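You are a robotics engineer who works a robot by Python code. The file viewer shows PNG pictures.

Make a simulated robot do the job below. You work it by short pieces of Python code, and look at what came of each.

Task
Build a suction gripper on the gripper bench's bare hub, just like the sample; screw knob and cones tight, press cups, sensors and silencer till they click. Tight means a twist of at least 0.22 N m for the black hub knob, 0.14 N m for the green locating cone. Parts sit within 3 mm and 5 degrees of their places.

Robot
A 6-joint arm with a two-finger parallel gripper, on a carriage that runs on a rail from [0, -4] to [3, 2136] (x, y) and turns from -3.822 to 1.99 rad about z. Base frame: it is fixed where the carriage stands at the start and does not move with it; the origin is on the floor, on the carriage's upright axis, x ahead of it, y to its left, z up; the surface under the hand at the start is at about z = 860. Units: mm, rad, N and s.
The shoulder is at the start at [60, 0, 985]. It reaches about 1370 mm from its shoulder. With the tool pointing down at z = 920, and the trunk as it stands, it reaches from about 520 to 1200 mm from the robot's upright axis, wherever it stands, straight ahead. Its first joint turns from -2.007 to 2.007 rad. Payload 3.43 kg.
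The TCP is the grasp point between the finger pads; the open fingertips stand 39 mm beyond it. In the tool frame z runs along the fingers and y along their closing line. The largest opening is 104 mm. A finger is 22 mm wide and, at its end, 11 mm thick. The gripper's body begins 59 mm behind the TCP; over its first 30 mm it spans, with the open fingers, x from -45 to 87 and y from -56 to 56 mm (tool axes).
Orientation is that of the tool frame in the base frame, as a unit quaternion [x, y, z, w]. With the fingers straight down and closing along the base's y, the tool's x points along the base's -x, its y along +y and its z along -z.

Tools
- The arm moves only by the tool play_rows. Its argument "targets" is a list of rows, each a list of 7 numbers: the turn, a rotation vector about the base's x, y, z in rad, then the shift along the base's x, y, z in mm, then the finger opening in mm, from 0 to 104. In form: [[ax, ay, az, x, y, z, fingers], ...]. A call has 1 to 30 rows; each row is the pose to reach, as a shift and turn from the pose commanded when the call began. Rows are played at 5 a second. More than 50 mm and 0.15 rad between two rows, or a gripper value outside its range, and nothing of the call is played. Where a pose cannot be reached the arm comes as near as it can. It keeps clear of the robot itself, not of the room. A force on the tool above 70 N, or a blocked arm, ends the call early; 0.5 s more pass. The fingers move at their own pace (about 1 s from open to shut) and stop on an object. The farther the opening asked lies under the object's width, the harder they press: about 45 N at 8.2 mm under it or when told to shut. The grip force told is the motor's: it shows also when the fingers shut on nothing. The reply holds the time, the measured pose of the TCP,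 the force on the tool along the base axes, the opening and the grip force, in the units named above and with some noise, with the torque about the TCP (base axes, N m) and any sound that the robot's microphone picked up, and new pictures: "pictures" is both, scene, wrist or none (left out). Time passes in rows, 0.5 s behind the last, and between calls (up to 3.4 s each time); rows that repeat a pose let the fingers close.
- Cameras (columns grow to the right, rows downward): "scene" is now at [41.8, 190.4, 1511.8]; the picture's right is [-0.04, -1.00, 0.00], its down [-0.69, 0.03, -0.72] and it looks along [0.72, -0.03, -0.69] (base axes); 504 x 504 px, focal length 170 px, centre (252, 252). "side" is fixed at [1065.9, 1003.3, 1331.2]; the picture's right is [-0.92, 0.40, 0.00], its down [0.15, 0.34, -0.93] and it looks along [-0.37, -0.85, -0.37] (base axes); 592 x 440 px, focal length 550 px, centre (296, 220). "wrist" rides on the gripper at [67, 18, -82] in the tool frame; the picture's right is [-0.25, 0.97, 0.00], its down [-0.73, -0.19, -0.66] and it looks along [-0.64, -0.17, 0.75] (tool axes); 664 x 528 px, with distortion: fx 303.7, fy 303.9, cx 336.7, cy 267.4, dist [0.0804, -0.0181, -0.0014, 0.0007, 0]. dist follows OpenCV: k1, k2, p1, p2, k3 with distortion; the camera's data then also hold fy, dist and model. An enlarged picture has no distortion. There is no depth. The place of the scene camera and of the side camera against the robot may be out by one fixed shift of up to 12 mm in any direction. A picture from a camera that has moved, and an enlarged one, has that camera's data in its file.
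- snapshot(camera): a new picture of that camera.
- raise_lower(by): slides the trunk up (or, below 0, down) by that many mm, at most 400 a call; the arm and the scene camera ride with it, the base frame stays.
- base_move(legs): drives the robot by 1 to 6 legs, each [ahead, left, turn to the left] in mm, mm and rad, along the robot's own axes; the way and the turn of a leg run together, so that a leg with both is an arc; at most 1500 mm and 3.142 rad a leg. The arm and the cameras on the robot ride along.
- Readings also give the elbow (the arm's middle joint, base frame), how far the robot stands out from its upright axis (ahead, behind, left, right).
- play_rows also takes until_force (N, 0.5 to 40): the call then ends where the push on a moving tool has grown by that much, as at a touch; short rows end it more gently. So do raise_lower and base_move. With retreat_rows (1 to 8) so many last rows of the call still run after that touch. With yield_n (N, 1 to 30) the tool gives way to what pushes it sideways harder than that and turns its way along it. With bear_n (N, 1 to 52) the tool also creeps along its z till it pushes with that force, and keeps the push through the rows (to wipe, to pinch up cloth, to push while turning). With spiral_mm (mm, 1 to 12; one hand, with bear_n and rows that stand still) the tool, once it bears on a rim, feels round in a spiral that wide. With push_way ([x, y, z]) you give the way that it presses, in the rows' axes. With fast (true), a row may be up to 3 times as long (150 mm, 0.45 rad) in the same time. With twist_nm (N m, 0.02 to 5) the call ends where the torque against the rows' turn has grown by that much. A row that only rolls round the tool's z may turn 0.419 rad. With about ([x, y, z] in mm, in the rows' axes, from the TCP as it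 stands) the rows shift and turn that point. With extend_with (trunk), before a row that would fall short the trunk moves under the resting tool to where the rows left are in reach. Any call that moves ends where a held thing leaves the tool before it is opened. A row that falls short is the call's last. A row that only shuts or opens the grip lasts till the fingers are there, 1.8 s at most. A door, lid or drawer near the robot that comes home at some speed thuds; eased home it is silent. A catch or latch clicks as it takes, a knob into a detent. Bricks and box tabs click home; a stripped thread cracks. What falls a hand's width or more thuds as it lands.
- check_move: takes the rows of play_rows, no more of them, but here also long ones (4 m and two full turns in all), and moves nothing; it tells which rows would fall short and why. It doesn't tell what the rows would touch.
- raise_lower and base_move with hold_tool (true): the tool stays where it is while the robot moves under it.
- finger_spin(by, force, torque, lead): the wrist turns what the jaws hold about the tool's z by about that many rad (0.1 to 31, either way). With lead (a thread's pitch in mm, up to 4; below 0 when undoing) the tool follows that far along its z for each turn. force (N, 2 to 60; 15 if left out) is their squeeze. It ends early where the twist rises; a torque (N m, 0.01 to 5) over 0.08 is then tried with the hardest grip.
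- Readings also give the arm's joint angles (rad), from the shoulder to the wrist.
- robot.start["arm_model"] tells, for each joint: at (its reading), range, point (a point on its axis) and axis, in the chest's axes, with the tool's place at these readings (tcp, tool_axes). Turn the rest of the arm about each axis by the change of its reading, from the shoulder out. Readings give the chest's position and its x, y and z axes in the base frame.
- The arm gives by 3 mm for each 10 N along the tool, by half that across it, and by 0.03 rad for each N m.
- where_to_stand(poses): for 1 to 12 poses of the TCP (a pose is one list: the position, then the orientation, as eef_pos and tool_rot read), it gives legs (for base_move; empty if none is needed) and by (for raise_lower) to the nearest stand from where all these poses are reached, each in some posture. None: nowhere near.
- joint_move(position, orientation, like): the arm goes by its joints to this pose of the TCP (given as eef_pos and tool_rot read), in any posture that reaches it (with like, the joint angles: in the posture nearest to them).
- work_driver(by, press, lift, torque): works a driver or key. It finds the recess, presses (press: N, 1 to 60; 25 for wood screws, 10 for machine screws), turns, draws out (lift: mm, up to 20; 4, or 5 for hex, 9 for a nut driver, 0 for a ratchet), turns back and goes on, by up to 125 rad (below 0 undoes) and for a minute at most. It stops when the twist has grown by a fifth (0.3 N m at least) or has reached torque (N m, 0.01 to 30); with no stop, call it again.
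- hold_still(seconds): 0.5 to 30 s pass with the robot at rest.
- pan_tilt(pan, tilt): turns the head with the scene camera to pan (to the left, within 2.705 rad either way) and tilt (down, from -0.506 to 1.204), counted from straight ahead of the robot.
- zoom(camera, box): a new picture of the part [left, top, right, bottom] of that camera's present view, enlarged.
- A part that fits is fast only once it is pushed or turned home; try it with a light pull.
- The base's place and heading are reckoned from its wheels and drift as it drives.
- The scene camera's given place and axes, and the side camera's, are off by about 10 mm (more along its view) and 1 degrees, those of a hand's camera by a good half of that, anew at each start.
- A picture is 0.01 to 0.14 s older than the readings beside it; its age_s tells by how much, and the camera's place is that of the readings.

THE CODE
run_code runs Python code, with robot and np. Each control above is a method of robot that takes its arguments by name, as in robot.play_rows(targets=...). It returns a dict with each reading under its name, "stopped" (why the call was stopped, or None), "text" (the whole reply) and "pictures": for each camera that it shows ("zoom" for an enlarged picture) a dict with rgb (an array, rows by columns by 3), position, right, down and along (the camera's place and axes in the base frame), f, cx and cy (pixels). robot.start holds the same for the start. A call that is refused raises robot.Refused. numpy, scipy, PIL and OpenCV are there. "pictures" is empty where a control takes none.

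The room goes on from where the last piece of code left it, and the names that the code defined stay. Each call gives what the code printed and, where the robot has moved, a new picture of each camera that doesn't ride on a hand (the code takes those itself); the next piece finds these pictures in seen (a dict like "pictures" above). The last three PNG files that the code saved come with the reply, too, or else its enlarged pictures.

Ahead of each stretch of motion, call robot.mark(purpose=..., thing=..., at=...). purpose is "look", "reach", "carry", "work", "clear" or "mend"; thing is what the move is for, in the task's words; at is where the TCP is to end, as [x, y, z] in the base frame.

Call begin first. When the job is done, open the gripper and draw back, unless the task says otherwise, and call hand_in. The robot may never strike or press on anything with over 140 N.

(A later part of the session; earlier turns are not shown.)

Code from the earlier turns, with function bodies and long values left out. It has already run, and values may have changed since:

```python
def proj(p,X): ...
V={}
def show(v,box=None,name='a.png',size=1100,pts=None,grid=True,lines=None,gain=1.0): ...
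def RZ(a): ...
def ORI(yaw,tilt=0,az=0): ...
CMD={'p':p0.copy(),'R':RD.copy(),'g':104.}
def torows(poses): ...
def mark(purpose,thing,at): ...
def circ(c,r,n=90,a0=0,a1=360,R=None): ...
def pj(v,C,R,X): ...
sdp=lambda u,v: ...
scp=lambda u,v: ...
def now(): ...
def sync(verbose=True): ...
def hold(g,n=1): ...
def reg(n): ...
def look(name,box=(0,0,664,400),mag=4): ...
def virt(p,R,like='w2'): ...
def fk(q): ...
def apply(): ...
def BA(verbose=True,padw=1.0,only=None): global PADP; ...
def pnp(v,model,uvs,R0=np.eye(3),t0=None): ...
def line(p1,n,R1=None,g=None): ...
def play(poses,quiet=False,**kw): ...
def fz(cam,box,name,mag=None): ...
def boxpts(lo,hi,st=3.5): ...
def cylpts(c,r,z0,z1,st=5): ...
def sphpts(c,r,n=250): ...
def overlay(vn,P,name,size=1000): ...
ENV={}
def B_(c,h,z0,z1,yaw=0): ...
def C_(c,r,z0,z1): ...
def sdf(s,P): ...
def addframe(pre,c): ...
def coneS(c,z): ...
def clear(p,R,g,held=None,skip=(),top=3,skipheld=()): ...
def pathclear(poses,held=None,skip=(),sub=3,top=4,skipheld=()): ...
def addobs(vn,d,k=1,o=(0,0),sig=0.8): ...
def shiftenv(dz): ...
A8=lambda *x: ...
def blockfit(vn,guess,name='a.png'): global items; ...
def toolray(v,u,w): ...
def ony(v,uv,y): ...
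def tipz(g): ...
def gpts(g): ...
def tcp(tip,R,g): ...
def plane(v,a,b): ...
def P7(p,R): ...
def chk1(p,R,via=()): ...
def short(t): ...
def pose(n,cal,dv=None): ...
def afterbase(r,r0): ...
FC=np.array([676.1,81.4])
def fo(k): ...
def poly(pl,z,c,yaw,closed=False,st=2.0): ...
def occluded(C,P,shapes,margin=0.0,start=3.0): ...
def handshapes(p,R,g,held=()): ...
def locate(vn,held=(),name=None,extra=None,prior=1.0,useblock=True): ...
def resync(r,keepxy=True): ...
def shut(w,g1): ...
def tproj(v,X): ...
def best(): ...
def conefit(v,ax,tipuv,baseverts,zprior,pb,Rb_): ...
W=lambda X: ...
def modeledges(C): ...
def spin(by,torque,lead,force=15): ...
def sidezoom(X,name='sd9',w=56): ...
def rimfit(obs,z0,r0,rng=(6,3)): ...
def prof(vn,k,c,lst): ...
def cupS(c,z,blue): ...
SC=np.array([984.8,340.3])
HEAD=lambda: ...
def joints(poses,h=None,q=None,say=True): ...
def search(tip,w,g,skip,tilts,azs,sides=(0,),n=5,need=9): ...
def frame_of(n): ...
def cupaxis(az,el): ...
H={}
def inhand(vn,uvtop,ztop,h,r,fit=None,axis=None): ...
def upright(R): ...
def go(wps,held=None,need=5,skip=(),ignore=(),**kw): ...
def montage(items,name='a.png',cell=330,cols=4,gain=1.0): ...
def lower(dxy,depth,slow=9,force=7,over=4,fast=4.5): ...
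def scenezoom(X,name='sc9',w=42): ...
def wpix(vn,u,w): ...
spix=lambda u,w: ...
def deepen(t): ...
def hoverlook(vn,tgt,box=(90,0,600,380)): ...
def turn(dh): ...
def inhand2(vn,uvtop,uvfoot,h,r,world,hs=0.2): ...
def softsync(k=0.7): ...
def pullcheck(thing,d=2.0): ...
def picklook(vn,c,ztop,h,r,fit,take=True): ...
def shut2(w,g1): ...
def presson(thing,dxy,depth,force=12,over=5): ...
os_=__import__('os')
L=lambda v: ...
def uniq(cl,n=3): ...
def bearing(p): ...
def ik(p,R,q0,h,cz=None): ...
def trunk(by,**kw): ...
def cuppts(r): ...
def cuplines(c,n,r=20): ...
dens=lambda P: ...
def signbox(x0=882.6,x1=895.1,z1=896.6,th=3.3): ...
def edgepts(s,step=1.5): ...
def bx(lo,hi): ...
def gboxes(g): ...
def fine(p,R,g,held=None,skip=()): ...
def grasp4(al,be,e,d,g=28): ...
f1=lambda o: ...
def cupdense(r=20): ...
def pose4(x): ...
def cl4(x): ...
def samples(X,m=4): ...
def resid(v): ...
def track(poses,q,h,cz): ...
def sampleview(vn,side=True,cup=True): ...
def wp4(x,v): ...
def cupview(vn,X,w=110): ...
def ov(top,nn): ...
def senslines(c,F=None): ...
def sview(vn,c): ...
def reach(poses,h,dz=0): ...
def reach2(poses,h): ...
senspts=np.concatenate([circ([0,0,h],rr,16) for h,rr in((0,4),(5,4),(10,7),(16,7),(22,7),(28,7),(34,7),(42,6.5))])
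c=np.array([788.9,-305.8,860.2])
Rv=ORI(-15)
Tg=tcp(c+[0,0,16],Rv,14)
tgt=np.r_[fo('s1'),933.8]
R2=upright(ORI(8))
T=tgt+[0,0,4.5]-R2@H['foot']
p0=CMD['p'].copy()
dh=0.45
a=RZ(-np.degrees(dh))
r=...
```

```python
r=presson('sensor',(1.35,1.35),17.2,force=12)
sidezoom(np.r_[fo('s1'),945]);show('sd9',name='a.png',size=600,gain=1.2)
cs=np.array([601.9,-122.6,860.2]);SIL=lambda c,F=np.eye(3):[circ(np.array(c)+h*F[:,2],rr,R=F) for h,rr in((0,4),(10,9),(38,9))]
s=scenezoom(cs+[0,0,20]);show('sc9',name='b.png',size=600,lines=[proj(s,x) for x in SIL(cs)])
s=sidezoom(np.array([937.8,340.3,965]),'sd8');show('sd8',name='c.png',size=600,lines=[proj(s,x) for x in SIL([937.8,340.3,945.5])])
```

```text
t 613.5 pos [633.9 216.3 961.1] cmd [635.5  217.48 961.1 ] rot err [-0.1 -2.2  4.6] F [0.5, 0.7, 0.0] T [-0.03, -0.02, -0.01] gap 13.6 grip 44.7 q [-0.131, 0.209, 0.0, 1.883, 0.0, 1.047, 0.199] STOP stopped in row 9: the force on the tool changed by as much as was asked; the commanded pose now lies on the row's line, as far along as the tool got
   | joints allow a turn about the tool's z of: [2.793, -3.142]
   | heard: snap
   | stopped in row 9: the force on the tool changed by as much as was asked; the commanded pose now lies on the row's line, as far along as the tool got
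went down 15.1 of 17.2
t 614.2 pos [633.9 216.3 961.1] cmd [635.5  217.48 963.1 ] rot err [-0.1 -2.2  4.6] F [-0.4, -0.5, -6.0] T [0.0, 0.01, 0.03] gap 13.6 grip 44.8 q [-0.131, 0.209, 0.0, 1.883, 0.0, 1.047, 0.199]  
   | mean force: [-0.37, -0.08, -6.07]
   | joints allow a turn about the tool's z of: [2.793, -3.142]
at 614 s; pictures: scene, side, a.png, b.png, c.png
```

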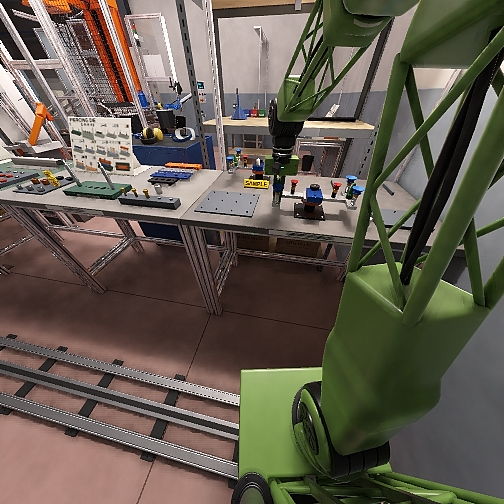

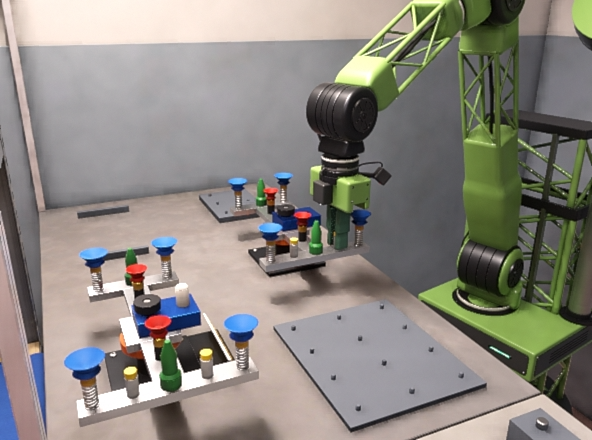

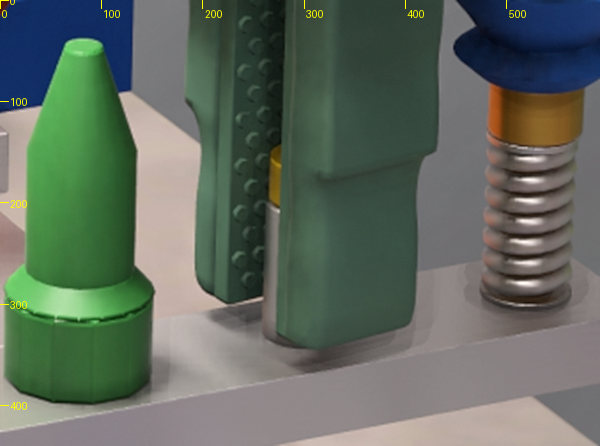

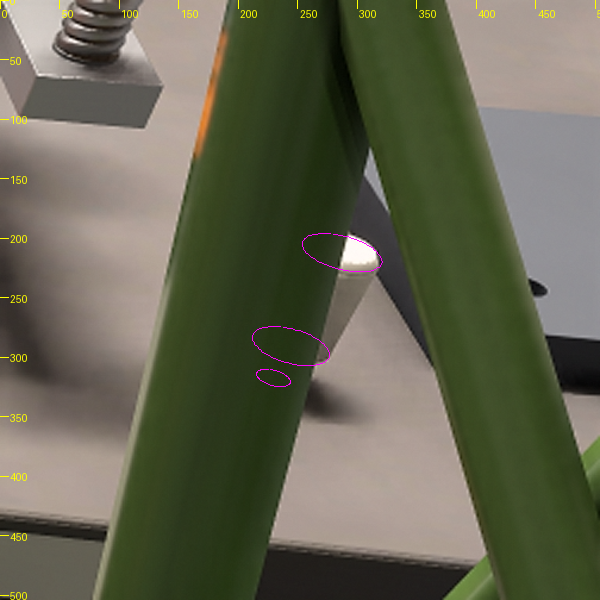

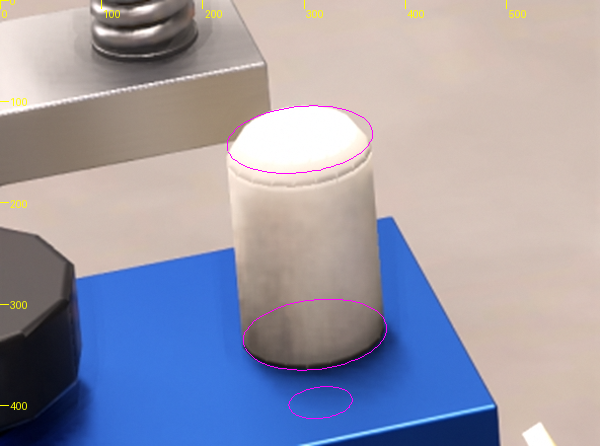

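```python
ENV['sen1']=[C_(fo('s1'),7,934,966)];H.pop('carry',None)
search(cs+[0,0,17],18,32,('silencer',),[0,6,10,14,18],range(-30,121,15),n=4)
hole=np.array([628.95,80.85,955.5])
for tilt,az in((10,75),(12,75),(14,60),(12,90)):
    Rg=ORI(az,tilt,az);Tg=tcp(cs+RZ(az)@[2,0,0]+[0,0,17],Rg,18);ftS=(cs-Tg)@Rg
    P=hole-[0,0,10]-Rg@ftS
    print(tilt,az,uniq(sum([clear(Tg+[0,0,d],Rg,32,skip=('silencer',),top=6) for d in(0,20,40,60,80)],[])),uniq(clear(P,Rg,28,top=6)))
    for h in(-0.05,-0.08,-0.11):
        Rz=RZ(np.degrees(HEAD()-h));q=[(Tg+[0,0,150],Rg),(Tg,Rg),(Tg+[0,0,150],Rg),(P+[0,0,50],Rg),(P,Rg)]
        print('   ',h,robot.check_move(targets=torows([(CMD['p']+[0,0,80],CMD['R'],20)]+[(Rz@p,Rz@R,20) for p,R in q]))['text'][:110])
```

```text
[(8.7, 0, 30, 0, 'box', 'cupD'), (7.9, 0, 75, 0, 'box', 'cupD'), (6.3, 0, 60, 0, 'box', 'cupD'), (5.3, 0, 120, 0, 'body', 'cupD')]
   [(13.1, 6, 120, 0, 'fing', 'table'), (13.1, 6, 90, 0, 'fing', 'table'), (13.1, 6, 75, 0, 'fing', 'table'), (13.1, 6, 60, 0, 'fing', 'table')]
   [(12.3, 10, 120, 0, 'fing', 'table'), (12.3, 10, 105, 0, 'fing', 'table'), (12.3, 10, 90, 0, 'fing', 'table'), (12.3, 10, 75, 0, 'fing', 'table')]
   [(11.6, 14, 120, 0, 'fing', 'table'), (11.6, 14, 105, 0, 'fing', 'table'), (11.6, 14, 90, 0, 'fing', 'table'), (11.6, 14, 75, 0, 'fing', 'table')]
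   [(10.9, 18, 120, 0, 'fing', 'table'), (10.9, 18, 105, 0, 'fing', 'table'), (10.9, 18, 90, 0, 'fing', 'table'), (10.9, 18, 75, 0, 'fing', 'table')]
10 75 [(12.3, 'fing', 'table'), (21.9, 'box', 'cupD'), (27.3, 'fing', 'tray2')] [(1.9, 'fing', 'knob'), (3.1, 'fing', 'block'), (15.3, 'fing', 'stud')]
    -0.05 would fall short: row 2, 3, 4 (row 2: the arm would meet the robot's body; short by 17.0 mm and 0.14 rad; anot
    -0.08 would fall short: row 3 (row 3: the arm would meet the robot's body; short by 138.0 mm and 0.017 rad; another 
    -0.11 every row is in reach
12 75 [(12.0, 'fing', 'table'), (25.2, 'box', 'cupD'), (27.2, 'fing', 'tray2')] [(1.9, 'fing', 'knob'), (2.8, 'fing', 'block'), (15.3, 'fing', 'stud')]
    -0.05 would fall short: row 2, 3, 4 (row 2: the arm would meet the robot's body; short by 24.0 mm and 0.175 rad; ano
    -0.08 would fall short: row 2, 3, 4 (row 2: the arm would meet the robot's body; short by 8.0 mm and 0.07 rad; anoth
    -0.11 every row is in reach
14 60 [(11.6, 'fing', 'table'), (21.6, 'fing', 'tray2'), (26.8, 'box', 'cupD')] [(0.4, 'fing', 'knob'), (2.4, 'fing', 'block'), (13.9, 'fing', 'stud')]
    -0.05 would fall short: row 2, 3, 4 (row 2: the arm would meet the robot's body; short by 27.0 mm and 0.175 rad; ano
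    -0.08 would fall short: row 2, 3, 4 (row 2: the arm would meet the robot's body; short by 13.0 mm and 0.087 rad; ano
    -0.11 every row is in reach
12 90 [(12.0, 'fing', 'table'), (21.8, 'box', 'cupD'), (33.7, 'fing', 'tray2')] [(2.8, 'fing', 'block'), (3.6, 'fing', 'knob'), (17.1, 'fing', 'stud')]
    -0.05 would fall short: row 2, 3, 4 (row 2: the arm would meet the robot's body; short by 23.0 mm and 0.209 rad; ano
    -0.08 would fall short: row 2, 3, 4 (row 2: the arm would meet the robot's body; short by 7.0 mm and 0.07 rad; anoth
    -0.11 every row is in reach
at 614 s; pictures: scene, side
```

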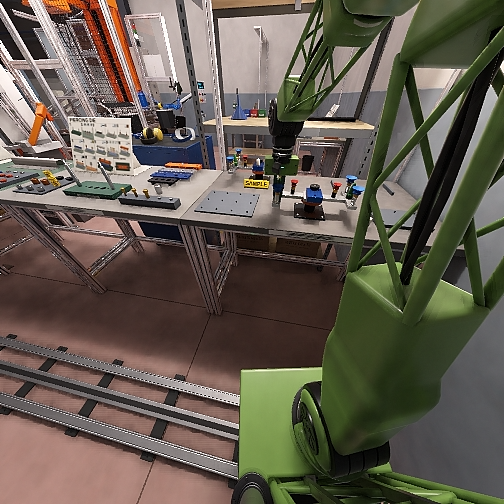

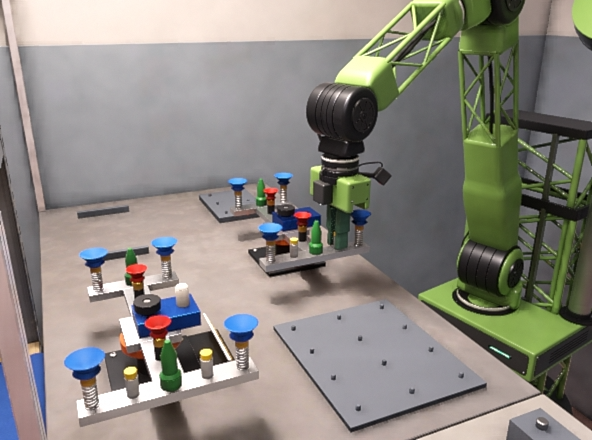

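```python
Rg=ORI(60,6,60);Tg=tcp(cs+RZ(60)@[1,0,0]+[0,0,18.5],Rg,18);print(uniq(sum([clear(Tg+[0,0,d],Rg,32,skip=('silencer',),top=6) for d in(0,20,40,60,80,100)],[])))
mark('clear','sensor',CMD['p']+[0,0,70]);play(hold(24))
p0=CMD['p'].copy();dh=-0.37;a=RZ(-np.degrees(dh));top_=Tg+[-4,-7,145]
mark('reach','silencer',Tg)
r=go([(p0+[0,0,62],None,24,26),(p0+[-2,-12,84],ORI(20),28,26),(a@top_,a@Rg,32)],need=3,ignore=('sen1',),w=0.15)
if r:
    turn(dh)
    v=look('w72',(250,30,420,200),4);show('w72',name='c.png',size=700,lines=[proj(v,x) for x in SIL(cs)])
    s=scenezoom(cs+[0,0,20]);show('sc9',name='b.png',size=600,lines=[proj(s,x) for x in SIL(cs)])
```

```text
[(14.6, 'fing', 'table'), (14.7, 'box', 'cupD'), (21.1, 'fing', 'tray2')]
t 615.2 pos [633.9 216.3 961.2] cmd [635.5  217.48 963.1 ] rot err [-0.1 -2.2  4.6] F [0.4, 1.1, -0.3] T [0.02, 0.0, -0.03] gap 23.9 grip 0.0 q [-0.131, 0.209, 0.0, 1.885, 0.0, 1.047, 0.197]  
   | mean force: [-0.1, 0.03, 0.23]
   | joints allow a turn about the tool's z of: [2.793, -3.142]
[(3.6, 'fing', 'sen1', 0), (8.2, 'fing', 'frame', 0), (12.8, 'fing', 'cupB', 3), (17.3, 'fing', 'coneL', 0), (25.3, 'fing', 'sprB', 0), (25.3, 'fing', 'stL', 0), (25.6, 'fing', 'cupRL', 1)]
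J1 -0.131..0.101 J4max 1.89 J5 0.00..0.11 J6 1.05..1.22 J7 -1.35..0.20 | step J5 0.02 J7 0.19 | end [ 0.1   0.08  0.    1.87  0.11  1.17 -1.35]
t 618.4 pos [ 604.1   92.5 1045.5] cmd [ 604.11   94.12 1045.38] rot err [1.9 3.5 2.2] F [0.2, -0.6, 0.1] T [0.0, 0.01, -0.02] gap 31.9 grip 0.2 q [0.105, 0.079, 0.0, 1.868, 0.112, 1.175, -1.36]  
   | joints allow a turn about the tool's z of: [4.363, -1.571]
sweep [(25.8, 'fing', 'cupD', 3), (45.6, 'fing', 'stemD', 3)]
turned -0.3734655777404831 cmd [ 596.8  -132.78 1045.38] eef [596.3, -133.9, 1046.6]
None heading -0.163
w72 tool [ 595.56 -134.1  1044.34] -cmd [-1.25 -1.33 -1.04] rot mrad [1.35 1.5  4.66]
at 620 s; pictures: scene, side, c.png, b.png
```

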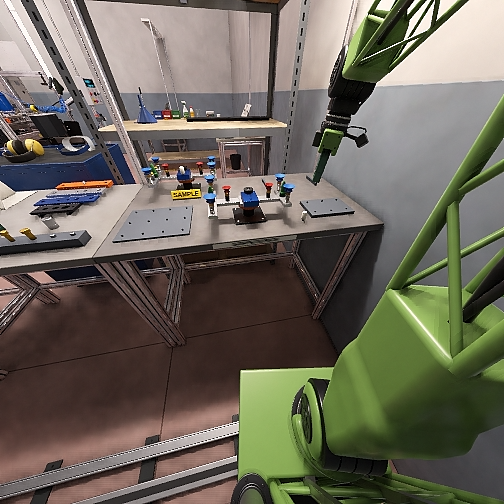

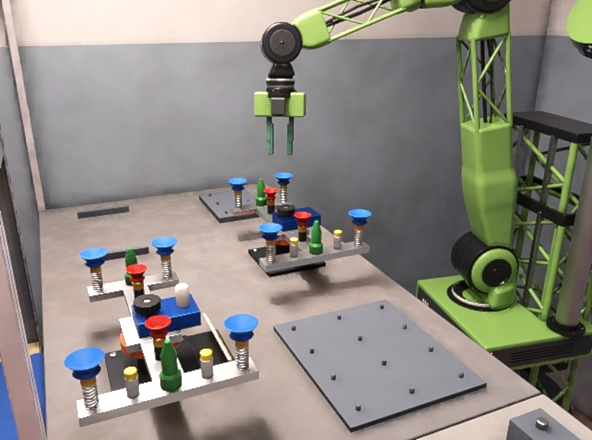

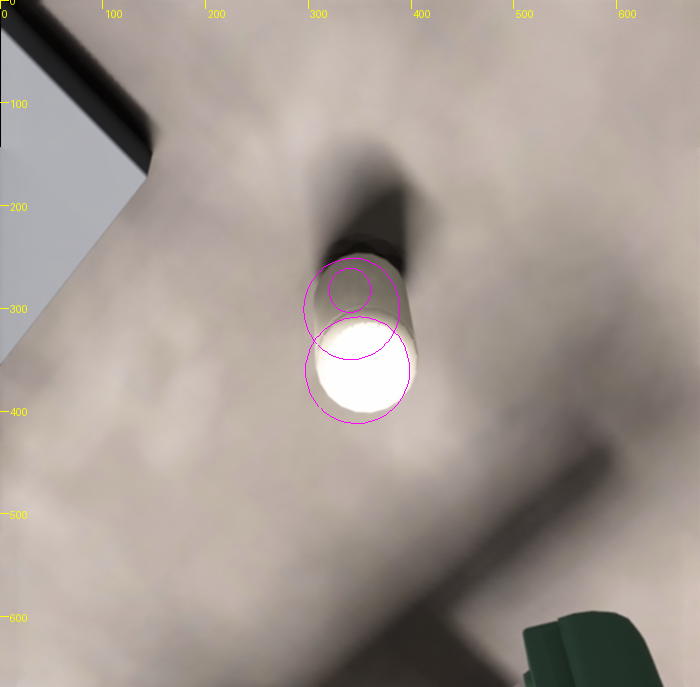

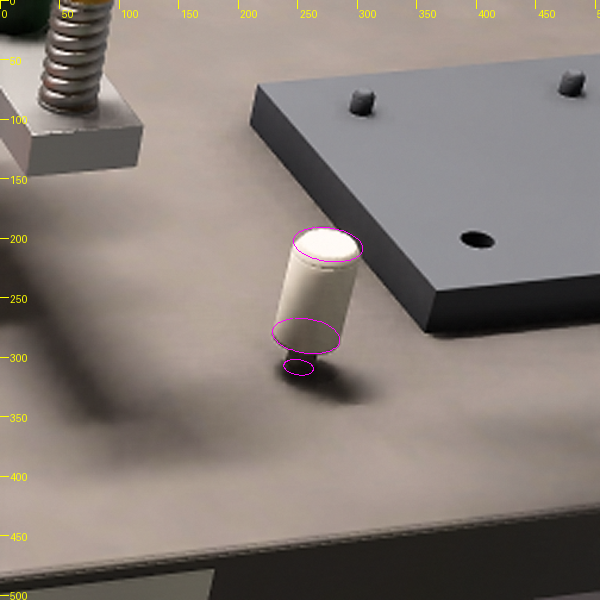

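```python
T=Tg+[-0.7,1.4,0.3]
r=go([(T+[-3,-5,100],Rg,32),(T-40*Rg[:,2],Rg,32),(T,Rg,32,16)],ignore=('silencer',))
def silview(vn):
    v=look(vn,(255,130,421,380),4);pb,Rb=best();ft=(cs+[-1.5,0.5,0]-pb)@Rb;ax=Rb.T@[0,0,1.];return v,ft,ax
SILP=((0,4),(10,9),(35.5,9),(38,7))
def sildraw(vn,ft,ax):
    v=V[vn];show(vn,name='a.png',size=900,lines=[tproj(v,circ(ft+h*ax,rr,R=frame_of(ax))) for h,rr in SILP],gain=1.0)
    print('foot',ft,'px/mm',(np.array([tproj(v,ft+25*ax+e)[0]-tproj(v,ft+25*ax)[0] for e in np.eye(3)]).T*900/max(v['rgb'].shape)).round(1))
if r:
    v,ft,ax=silview('w73');sildraw('w73',ft,ax)
```

```text
[(5.4, 'fing', 'silencer', 4), (14.9, 'fing', 'table', 6), (15.3, 'box', 'cupD', 5), (22.5, 'fing', 'tray2', 6), (26.8, 'box', 'sprD', 6), (29.8, 'box', 'stemD', 6), (36.3, 'body', 'cupD', 4)]
J1 0.081..0.105 J4max 2.09 J5 0.11..0.13 J6 0.85..1.18 J7 -1.38..-1.35 | step J5 0.01 J7 0.01 | end [ 0.08  0.17  0.    2.09  0.13  0.85 -1.38]
t 621.7 pos [ 599.1 -123.6  900.2] cmd [ 600.56 -122.31  900.68] rot err [3.8 0.5 2.2] F [0.8, 0.7, -1.0] T [-0.02, -0.02, 0.03] gap 31.9 grip 0.1 q [0.086, 0.169, 0.0, 2.094, 0.136, 0.857, -1.384]  
   | joints allow a turn about the tool's z of: [4.363, -1.571]
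w73 tool [ 599.8  -125.22  899.28] -cmd [-0.76 -2.91 -1.4 ] rot mrad [0.49 1.67 0.17]
foot [ 2.53  0.25 39.81] px/mm [[-2.2  8.9 -0.2]
 [-7.3 -2.  -5.3]]
at 622 s; pictures: scene, side, a.png
```

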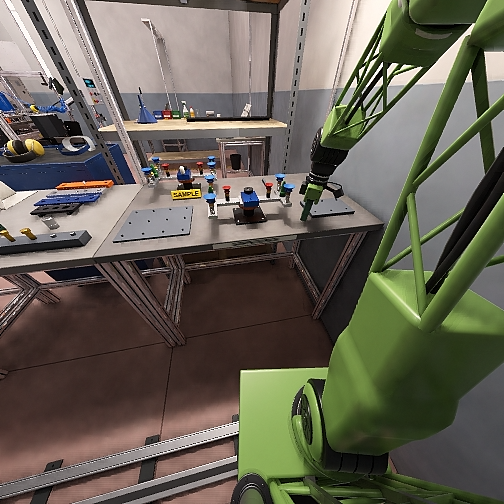

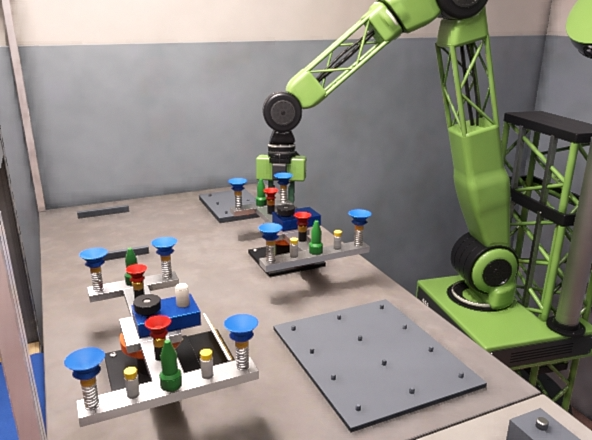

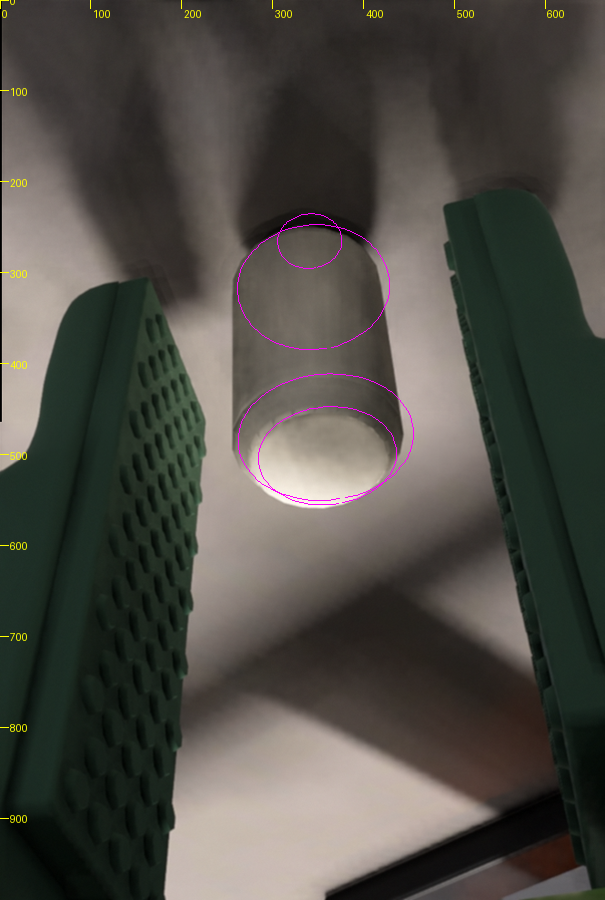

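```python
H['top']=np.array([0,-0.65,0.]);r=shut2(17.5,9)
v,_,ax=silview('w74');ft[1]=0;sildraw('w74',ft,ax);os_.replace('a.png','b.png')
assert 15<r['finger_gap']<19
H.update(foot=ft,ax=ax,h=38,r=8.8,top=ft+38*ax,rf=4,rt=4.5)
H['pts']=np.concatenate([circ([0,0,h],rr,18) for h,rr in((0,4),(5,4),(10,9),(17,9),(24,9),(30,9),(36,9),(38,7))])@frame_of(ax).T+ft;H['carry']=H['pts'];ENV.pop('silencer')
tgt=hole.copy();R2=upright(ORI(5,6,5));T=tgt+[0,0,5]-R2@H['foot'];p0=CMD['p'].copy()
mark('carry','silencer',T);dh=0.29;a=RZ(-np.degrees(dh))
r=go([(p0+[-2,-3,50],None,None,28),(p0+[0,-3,130],ORI(40,6,40),None),(a@np.r_[T[:2],1054],a@R2,None)],held=H['pts'],need=4,ignore=('table',),w=0.15)
if r:
    turn(dh)
    r=go([(T+[0,0,20],R2,None,25),(T,R2,None,12)],held=H['pts'],need=3)
    if r: e=hoverlook('w75',tgt)
```

```text
shift -0.65
t 623.5 pos [ 600.1 -123.7  900.3] cmd [ 601.12 -122.63  900.68] rot err [3.8 0.5 2.2] F [0.4, 0.4, 0.7] T [0.0, 0.0, 0.0] gap 17.8 grip 37.8 q [0.086, 0.171, 0.0, 2.091, 0.136, 0.859, -1.384]  
   | mean force: [-0.21, 0.3, 0.03]
   | joints allow a turn about the tool's z of: [4.363, -1.571]
w74 tool [ 599.69 -124.15  901.73] -cmd [-1.43 -1.51  1.05] rot mrad [1.46 1.8  0.2 ]
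foot [ 2.53  0.   39.81] px/mm [[-2.2  8.9 -0.2]
 [-7.3 -2.  -5.3]]
[(2.5, 'held', 'table', 0), (14.8, 'box', 'cupD', 1), (21.3, 'fing', 'table', 0), (27.4, 'box', 'sprD', 0), (28.5, 'fing', 'tray2', 0), (29.9, 'box', 'stemD', 0), (32.4, 'held', 'cupD', 11)]
J1 -0.003..0.086 J4max 2.09 J5 -0.00..0.14 J6 0.86..1.11 J7 -1.38..0.04 | step J5 0.02 J7 0.17 | end [-0.    0.08  0.    1.85 -0.    1.11  0.04]
t 626.3 pos [ 625.1 -105.7 1052.7] cmd [ 624.14 -102.1  1054.  ] rot err [ 1.2 -0.8 -1.8] F [0.0, 0.3, 0.2] T [0.01, 0.0, -0.01] gap 17.8 grip 38.1 q [0.002, 0.08, 0.0, 1.847, -0.002, 1.107, 0.038]  
   | joints allow a turn about the tool's z of: [2.967, -2.967]
sweep [(20.1, 'held', 'cupD', 0), (38.9, 'fing', 'cupD', 1)]
turned 0.291671658799971 cmd [ 627.13   81.69 1054.  ] eef [627.3, 80.3, 1054.0]
None heading 0.128
[(5.0, 'held', 'block', 4), (19.0, 'fing', 'knob', 4), (19.6, 'held', 'knob', 3), (23.8, 'fing', 'block', 4), (28.2, 'held', 'frame', 4), (31.8, 'fing', 'stud', 4), (33.1, 'held', 'stud', 3)]
J1 -0.002..0.003 J4max 1.94 J5 -0.00..0.00 J6 0.99..1.11 J7 0.03..0.04 | step J5 0.01 J7 0.01 | end [-0.    0.11  0.    1.94 -0.    0.99  0.04]
t 629.3 pos [627.2  79.7 999.9] cmd [ 627.27   80.64 1000.35] rot err [ 5.7 -2.2  5.3] F [0.0, -0.5, -0.1] T [0.02, 0.01, 0.02] gap 17.8 grip 37.6 q [0.005, 0.105, 0.0, 1.939, 0.003, 0.991, 0.031]  
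   | joints allow a turn about the tool's z of: [2.967, -2.967]
w75 tool [ 627.12   78.04 1001.08] -cmd [-0.14 -2.6   0.73] rot mrad [ 2.4  -0.15  5.53]
w75 located: n 276 good 251 dv [-0.06  0.76 -0.97  0.15  0.19  0.55] +- [0.14 0.13 0.12] mad 0.31 true-cmd [-0.2  -1.85 -0.24]
foot err [-0.2  -1.73  4.76]
wrist px per mm x,y,z: u [1.5 9.9 0.5] v [ 8.3 -1.6  5.8]
side px per mm x,y,z: u [-7.2  3.4  0.1] v [ 1.1  2.5 -7.5]
scene px per mm x,y,z: u [ -1.1 -10.1   2. ] v [-4.2 -0.5 -9.6]
at 629 s; pictures: scene, side, b.png, a.png
```

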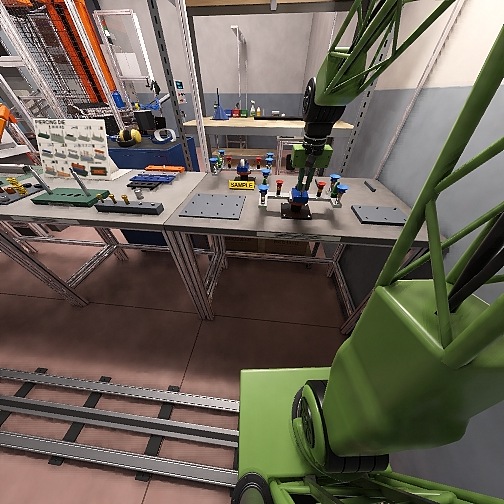

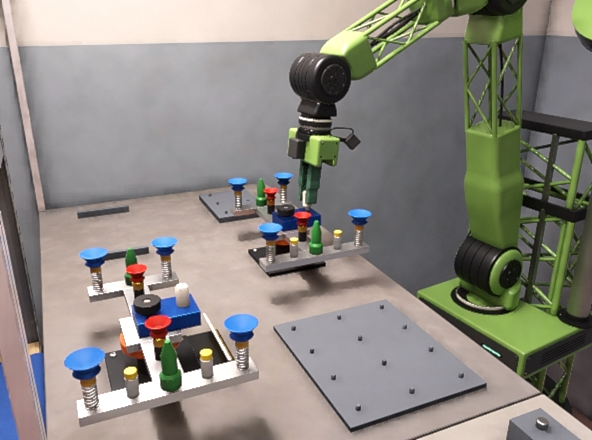

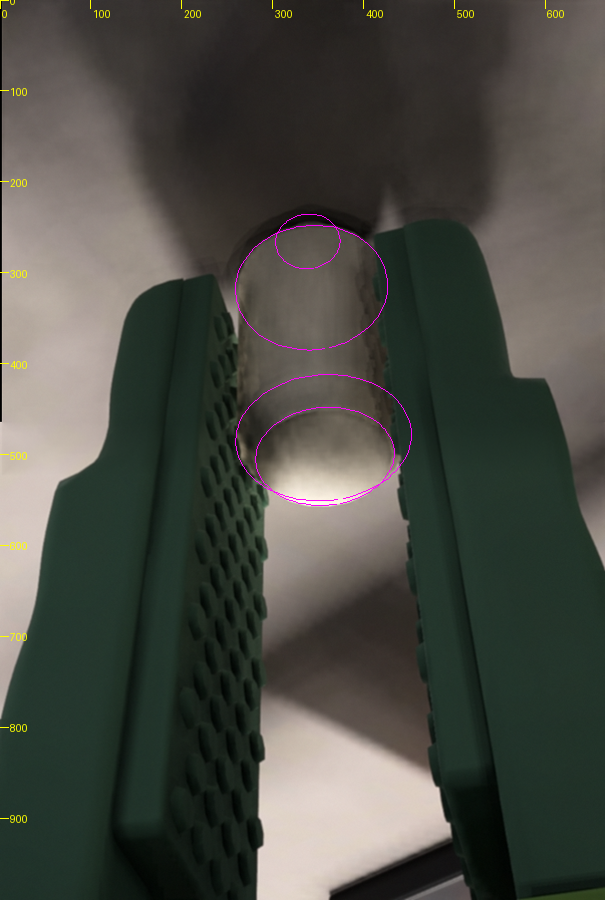

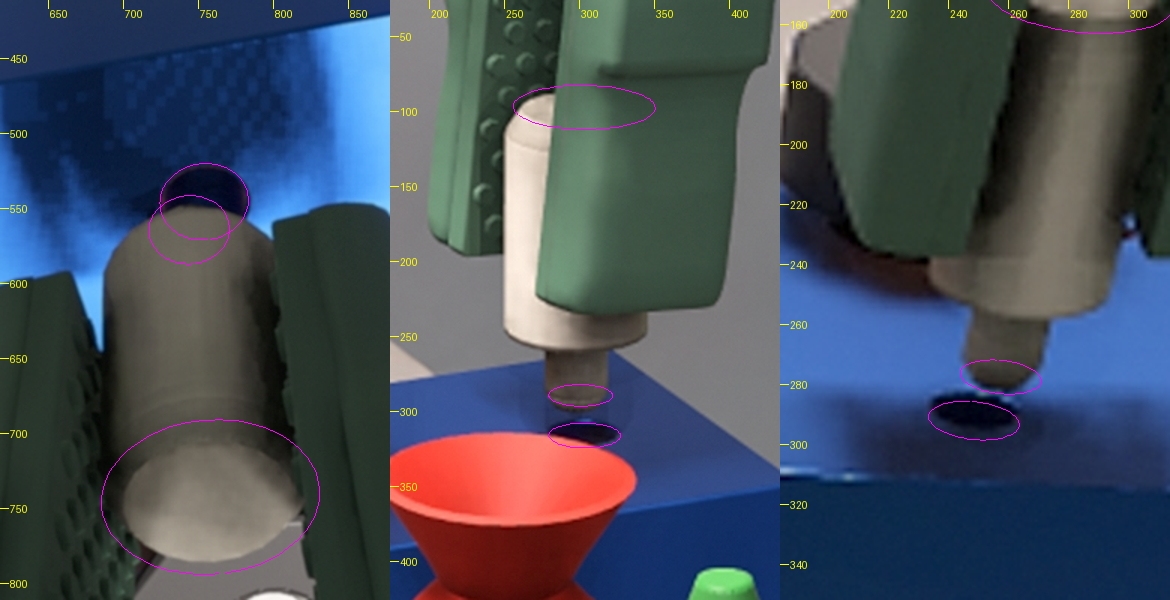

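```python
r=presson('silencer',(-0.35,1.75),14.4,force=12)
scenezoom(hole+[0,0,10],'sc9',36);show('sc9',name='a.png',size=600,gain=1.3)
```

```text
t 631.6 pos [626.2  81.  986.8] cmd [626.92  82.39 986.8 ] rot err [ 3.8 -2.3  3.2] F [1.5, 0.5, 0.5] T [-0.03, -0.03, -0.02] gap 17.8 grip 37.2 q [0.002, 0.112, 0.0, 1.96, 0.002, 0.962, 0.037] STOP stopped in row 9: the force on the tool changed by as much as was asked; the commanded pose now lies on the row's line, as far along as the tool got
   | joints allow a turn about the tool's z of: [2.967, -2.967]
   | heard: snap
   | stopped in row 9: the force on the tool changed by as much as was asked; the commanded pose now lies on the row's line, as far along as the tool got
went down 13.6 of 14.4
t 632.3 pos [626.3  81.  986.8] cmd [626.92  82.39 988.8 ] rot err [ 5.8 -2.1  3.2] F [-0.6, 0.5, -6.4] T [-0.03, 0.0, 0.02] gap 17.8 grip 38.2 q [0.002, 0.112, 0.0, 1.96, 0.002, 0.963, 0.037]  
   | mean force: [-0.63, 0.53, -5.88]
   | joints allow a turn about the tool's z of: [2.967, -2.967]
at 632 s; pictures: scene, side, a.png
```

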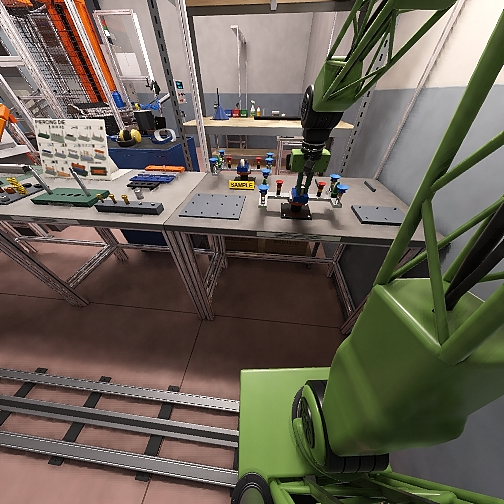

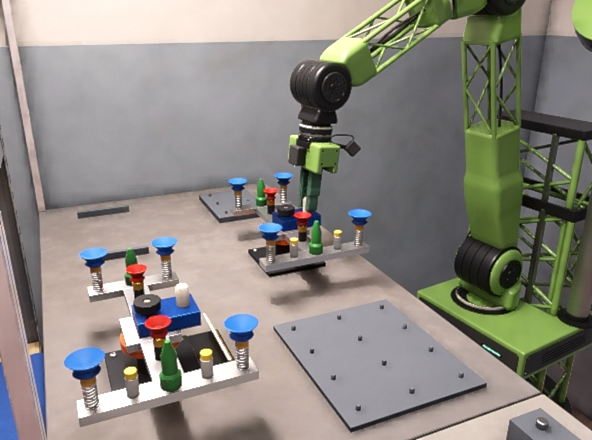

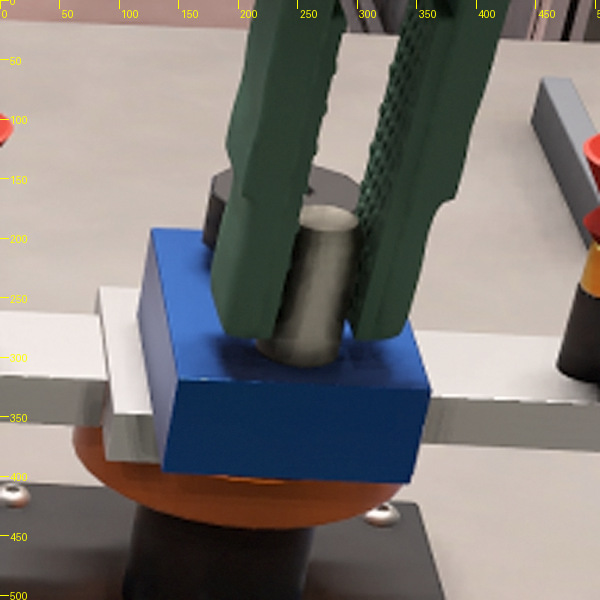

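```python
ENV['sil']=[C_(hole,9,955.5,983.5)];H.pop('carry',None)
p0=CMD['p'].copy();Tend=p0+[-45,0,150]
mark('clear','silencer',Tend);play(hold(30))
r=go([(p0+[-2,0,45],None,32,25),(Tend,None,60,35)],need=3,ignore=('sil',))
def model(o):
    L=[]
    for k in 'ABCD':L+=[circ(np.r_[fo(k)+o,994],19.8),circ(np.r_[fo(k)+o,964],8)]
    for k in('RL','RR'):L+=[circ(np.r_[fo(k)+o,984],15),circ(np.r_[fo(k)+o,954],8)]
    for k in('s1','s2'):L+=[circ(np.r_[fo(k)+o,965.8],6.4),circ(np.r_[fo(k)+o,933.8],7)]
    for k in('stL','stR'):L+=[circ(np.r_[fo(k)+o,991.6],2.3),circ(np.r_[fo(k)+o,933.8],9.5)]
    L+=[circ(np.r_[hole[:2]+o,983.5],6.5),circ(np.r_[FC+o,973],17.5)];return L
s=fz('side',[215,160,385,286],'sd9',6);show('sd9',name='a.png',size=1300,lines=[proj(s,x) for x in model(0)],grid=False)
s=fz('side',[55,225,275,425],'sd8',5);show('sd8',name='b.png',size=1100,lines=[proj(s,x) for x in model(SC-FC)],grid=False)
s=fz('scene',[200,140,360,230],'sc9',8);show('sc9',name='c.png',size=1400,grid=False)
```

```text
t 633.3 pos [626.3  80.9 986.9] cmd [626.92  82.39 988.8 ] rot err [ 1.8 -2.2  3. ] F [-0.6, 0.5, -0.7] T [-0.01, 0.0, 0.02] gap 30.6 grip 0.0 q [0.002, 0.112, 0.0, 1.96, 0.002, 0.962, 0.037]  
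   | mean force: [0.45, -0.32, -0.19]
   | joints allow a turn about the tool's z of: [2.967, -2.967]
[(4.3, 'fing', 'sil', 0), (9.6, 'fing', 'block', 0), (18.1, 'fing', 'knob', 0), (31.8, 'fing', 'stud', 0), (33.5, 'fing', 'frame', 0), (45.1, 'fing', 'base', 0), (46.1, 'fing', 'cupRR', 0)]
J1 -0.015..0.002 J4max 1.96 J5 -0.00..0.00 J6 0.96..1.28 J7 0.04..0.06 | step J5 0.01 J7 0.01 | end [-0.02 -0.    0.    1.76 -0.    1.28  0.06]
t 635.7 pos [ 582.    81.1 1140.3] cmd [ 581.92   82.39 1138.8 ] rot err [3.6 1.8 3.1] F [0.7, -0.3, -0.6] T [0.04, -0.02, -0.03] gap 60.1 grip 0.1 q [-0.01, -0.003, 0.0, 1.754, 0.0, 1.286, 0.047]  
   | joints allow a turn about the tool's z of: [2.967, -2.967]
at 636 s; pictures: scene, side, a.png, b.png, c.png
```

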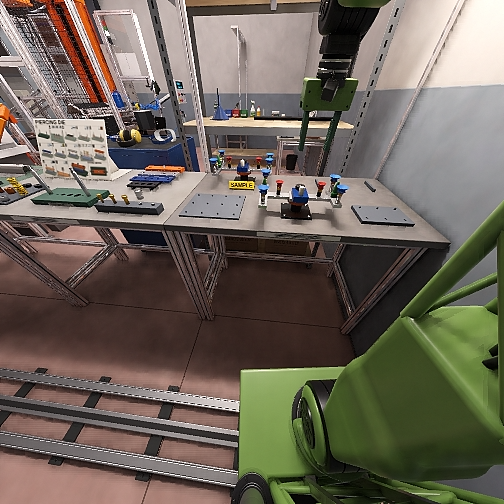

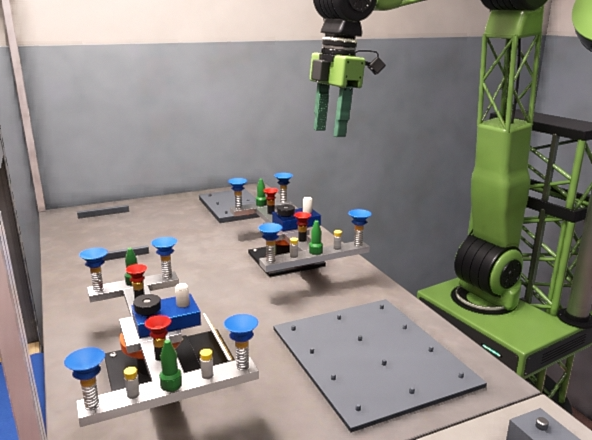

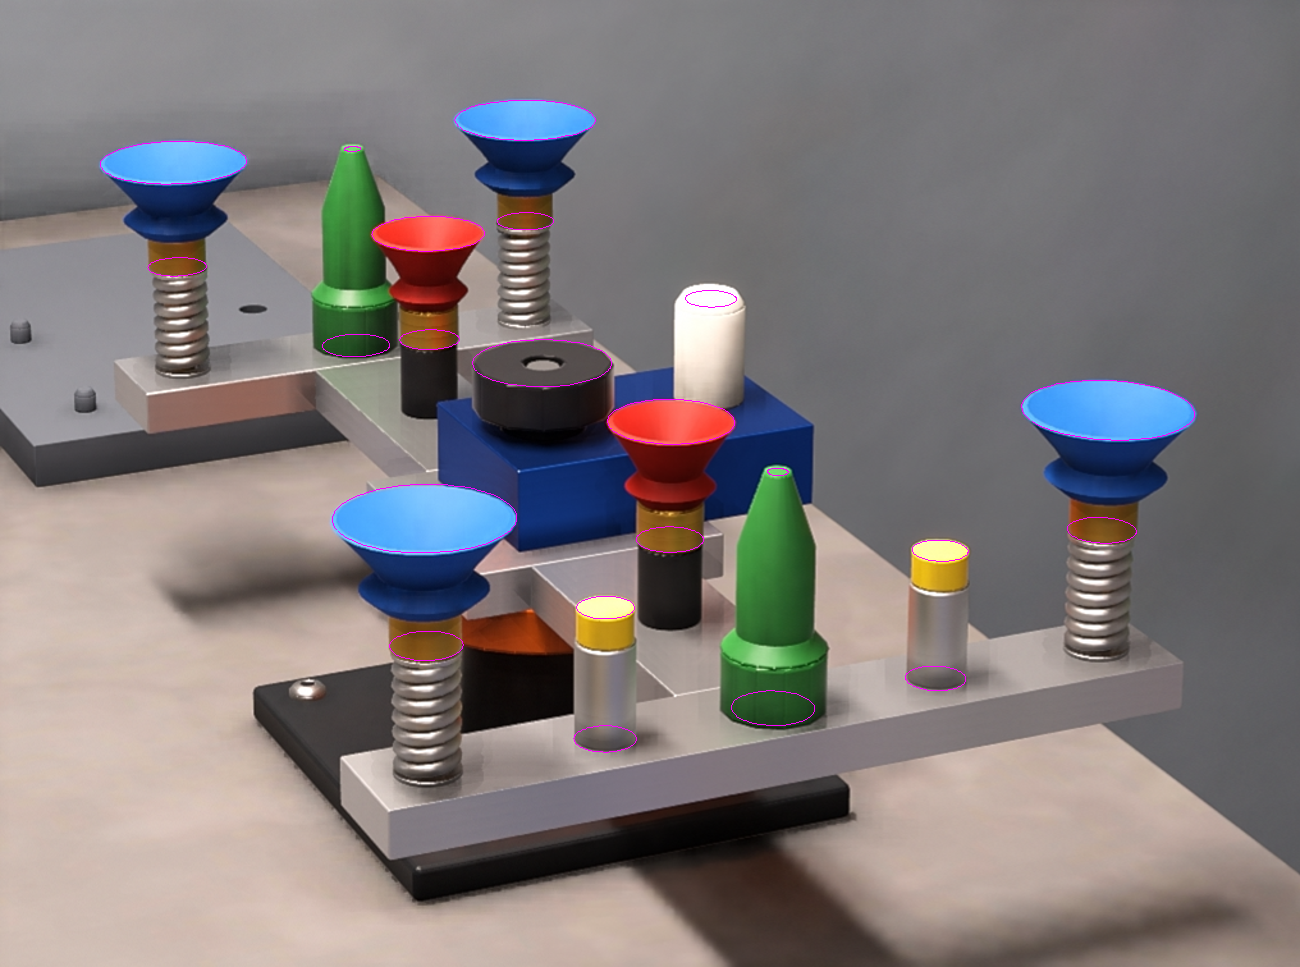

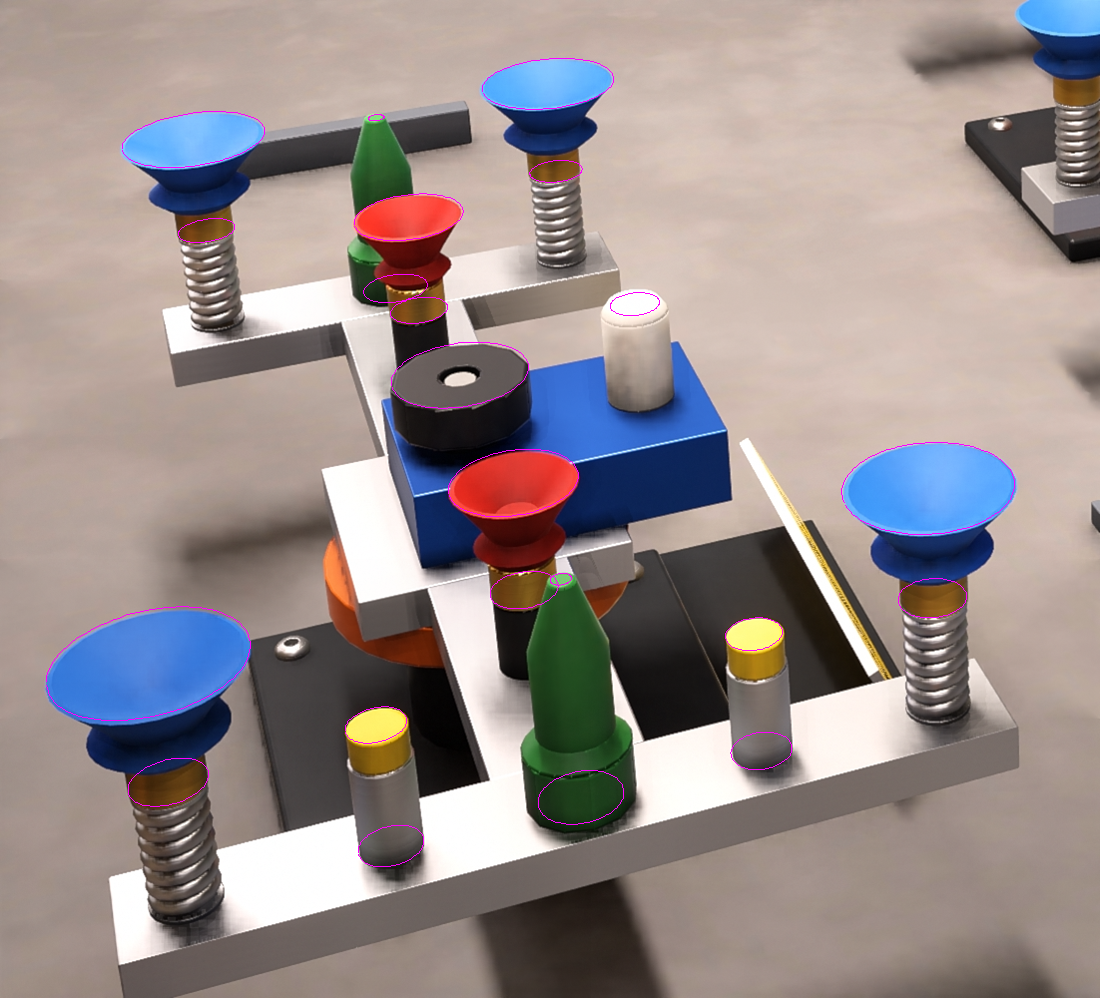

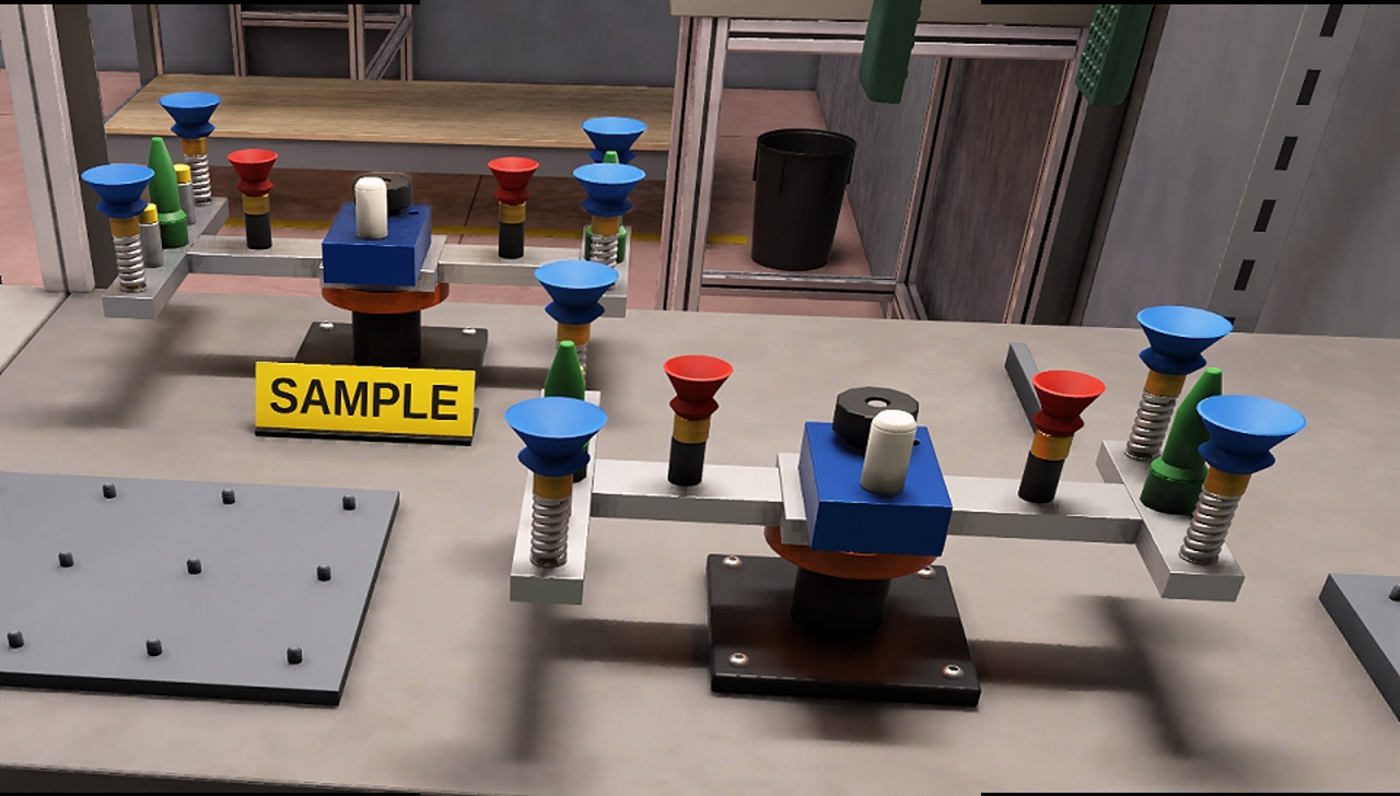

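Request:
hand_in()

```text
Handed in.
```

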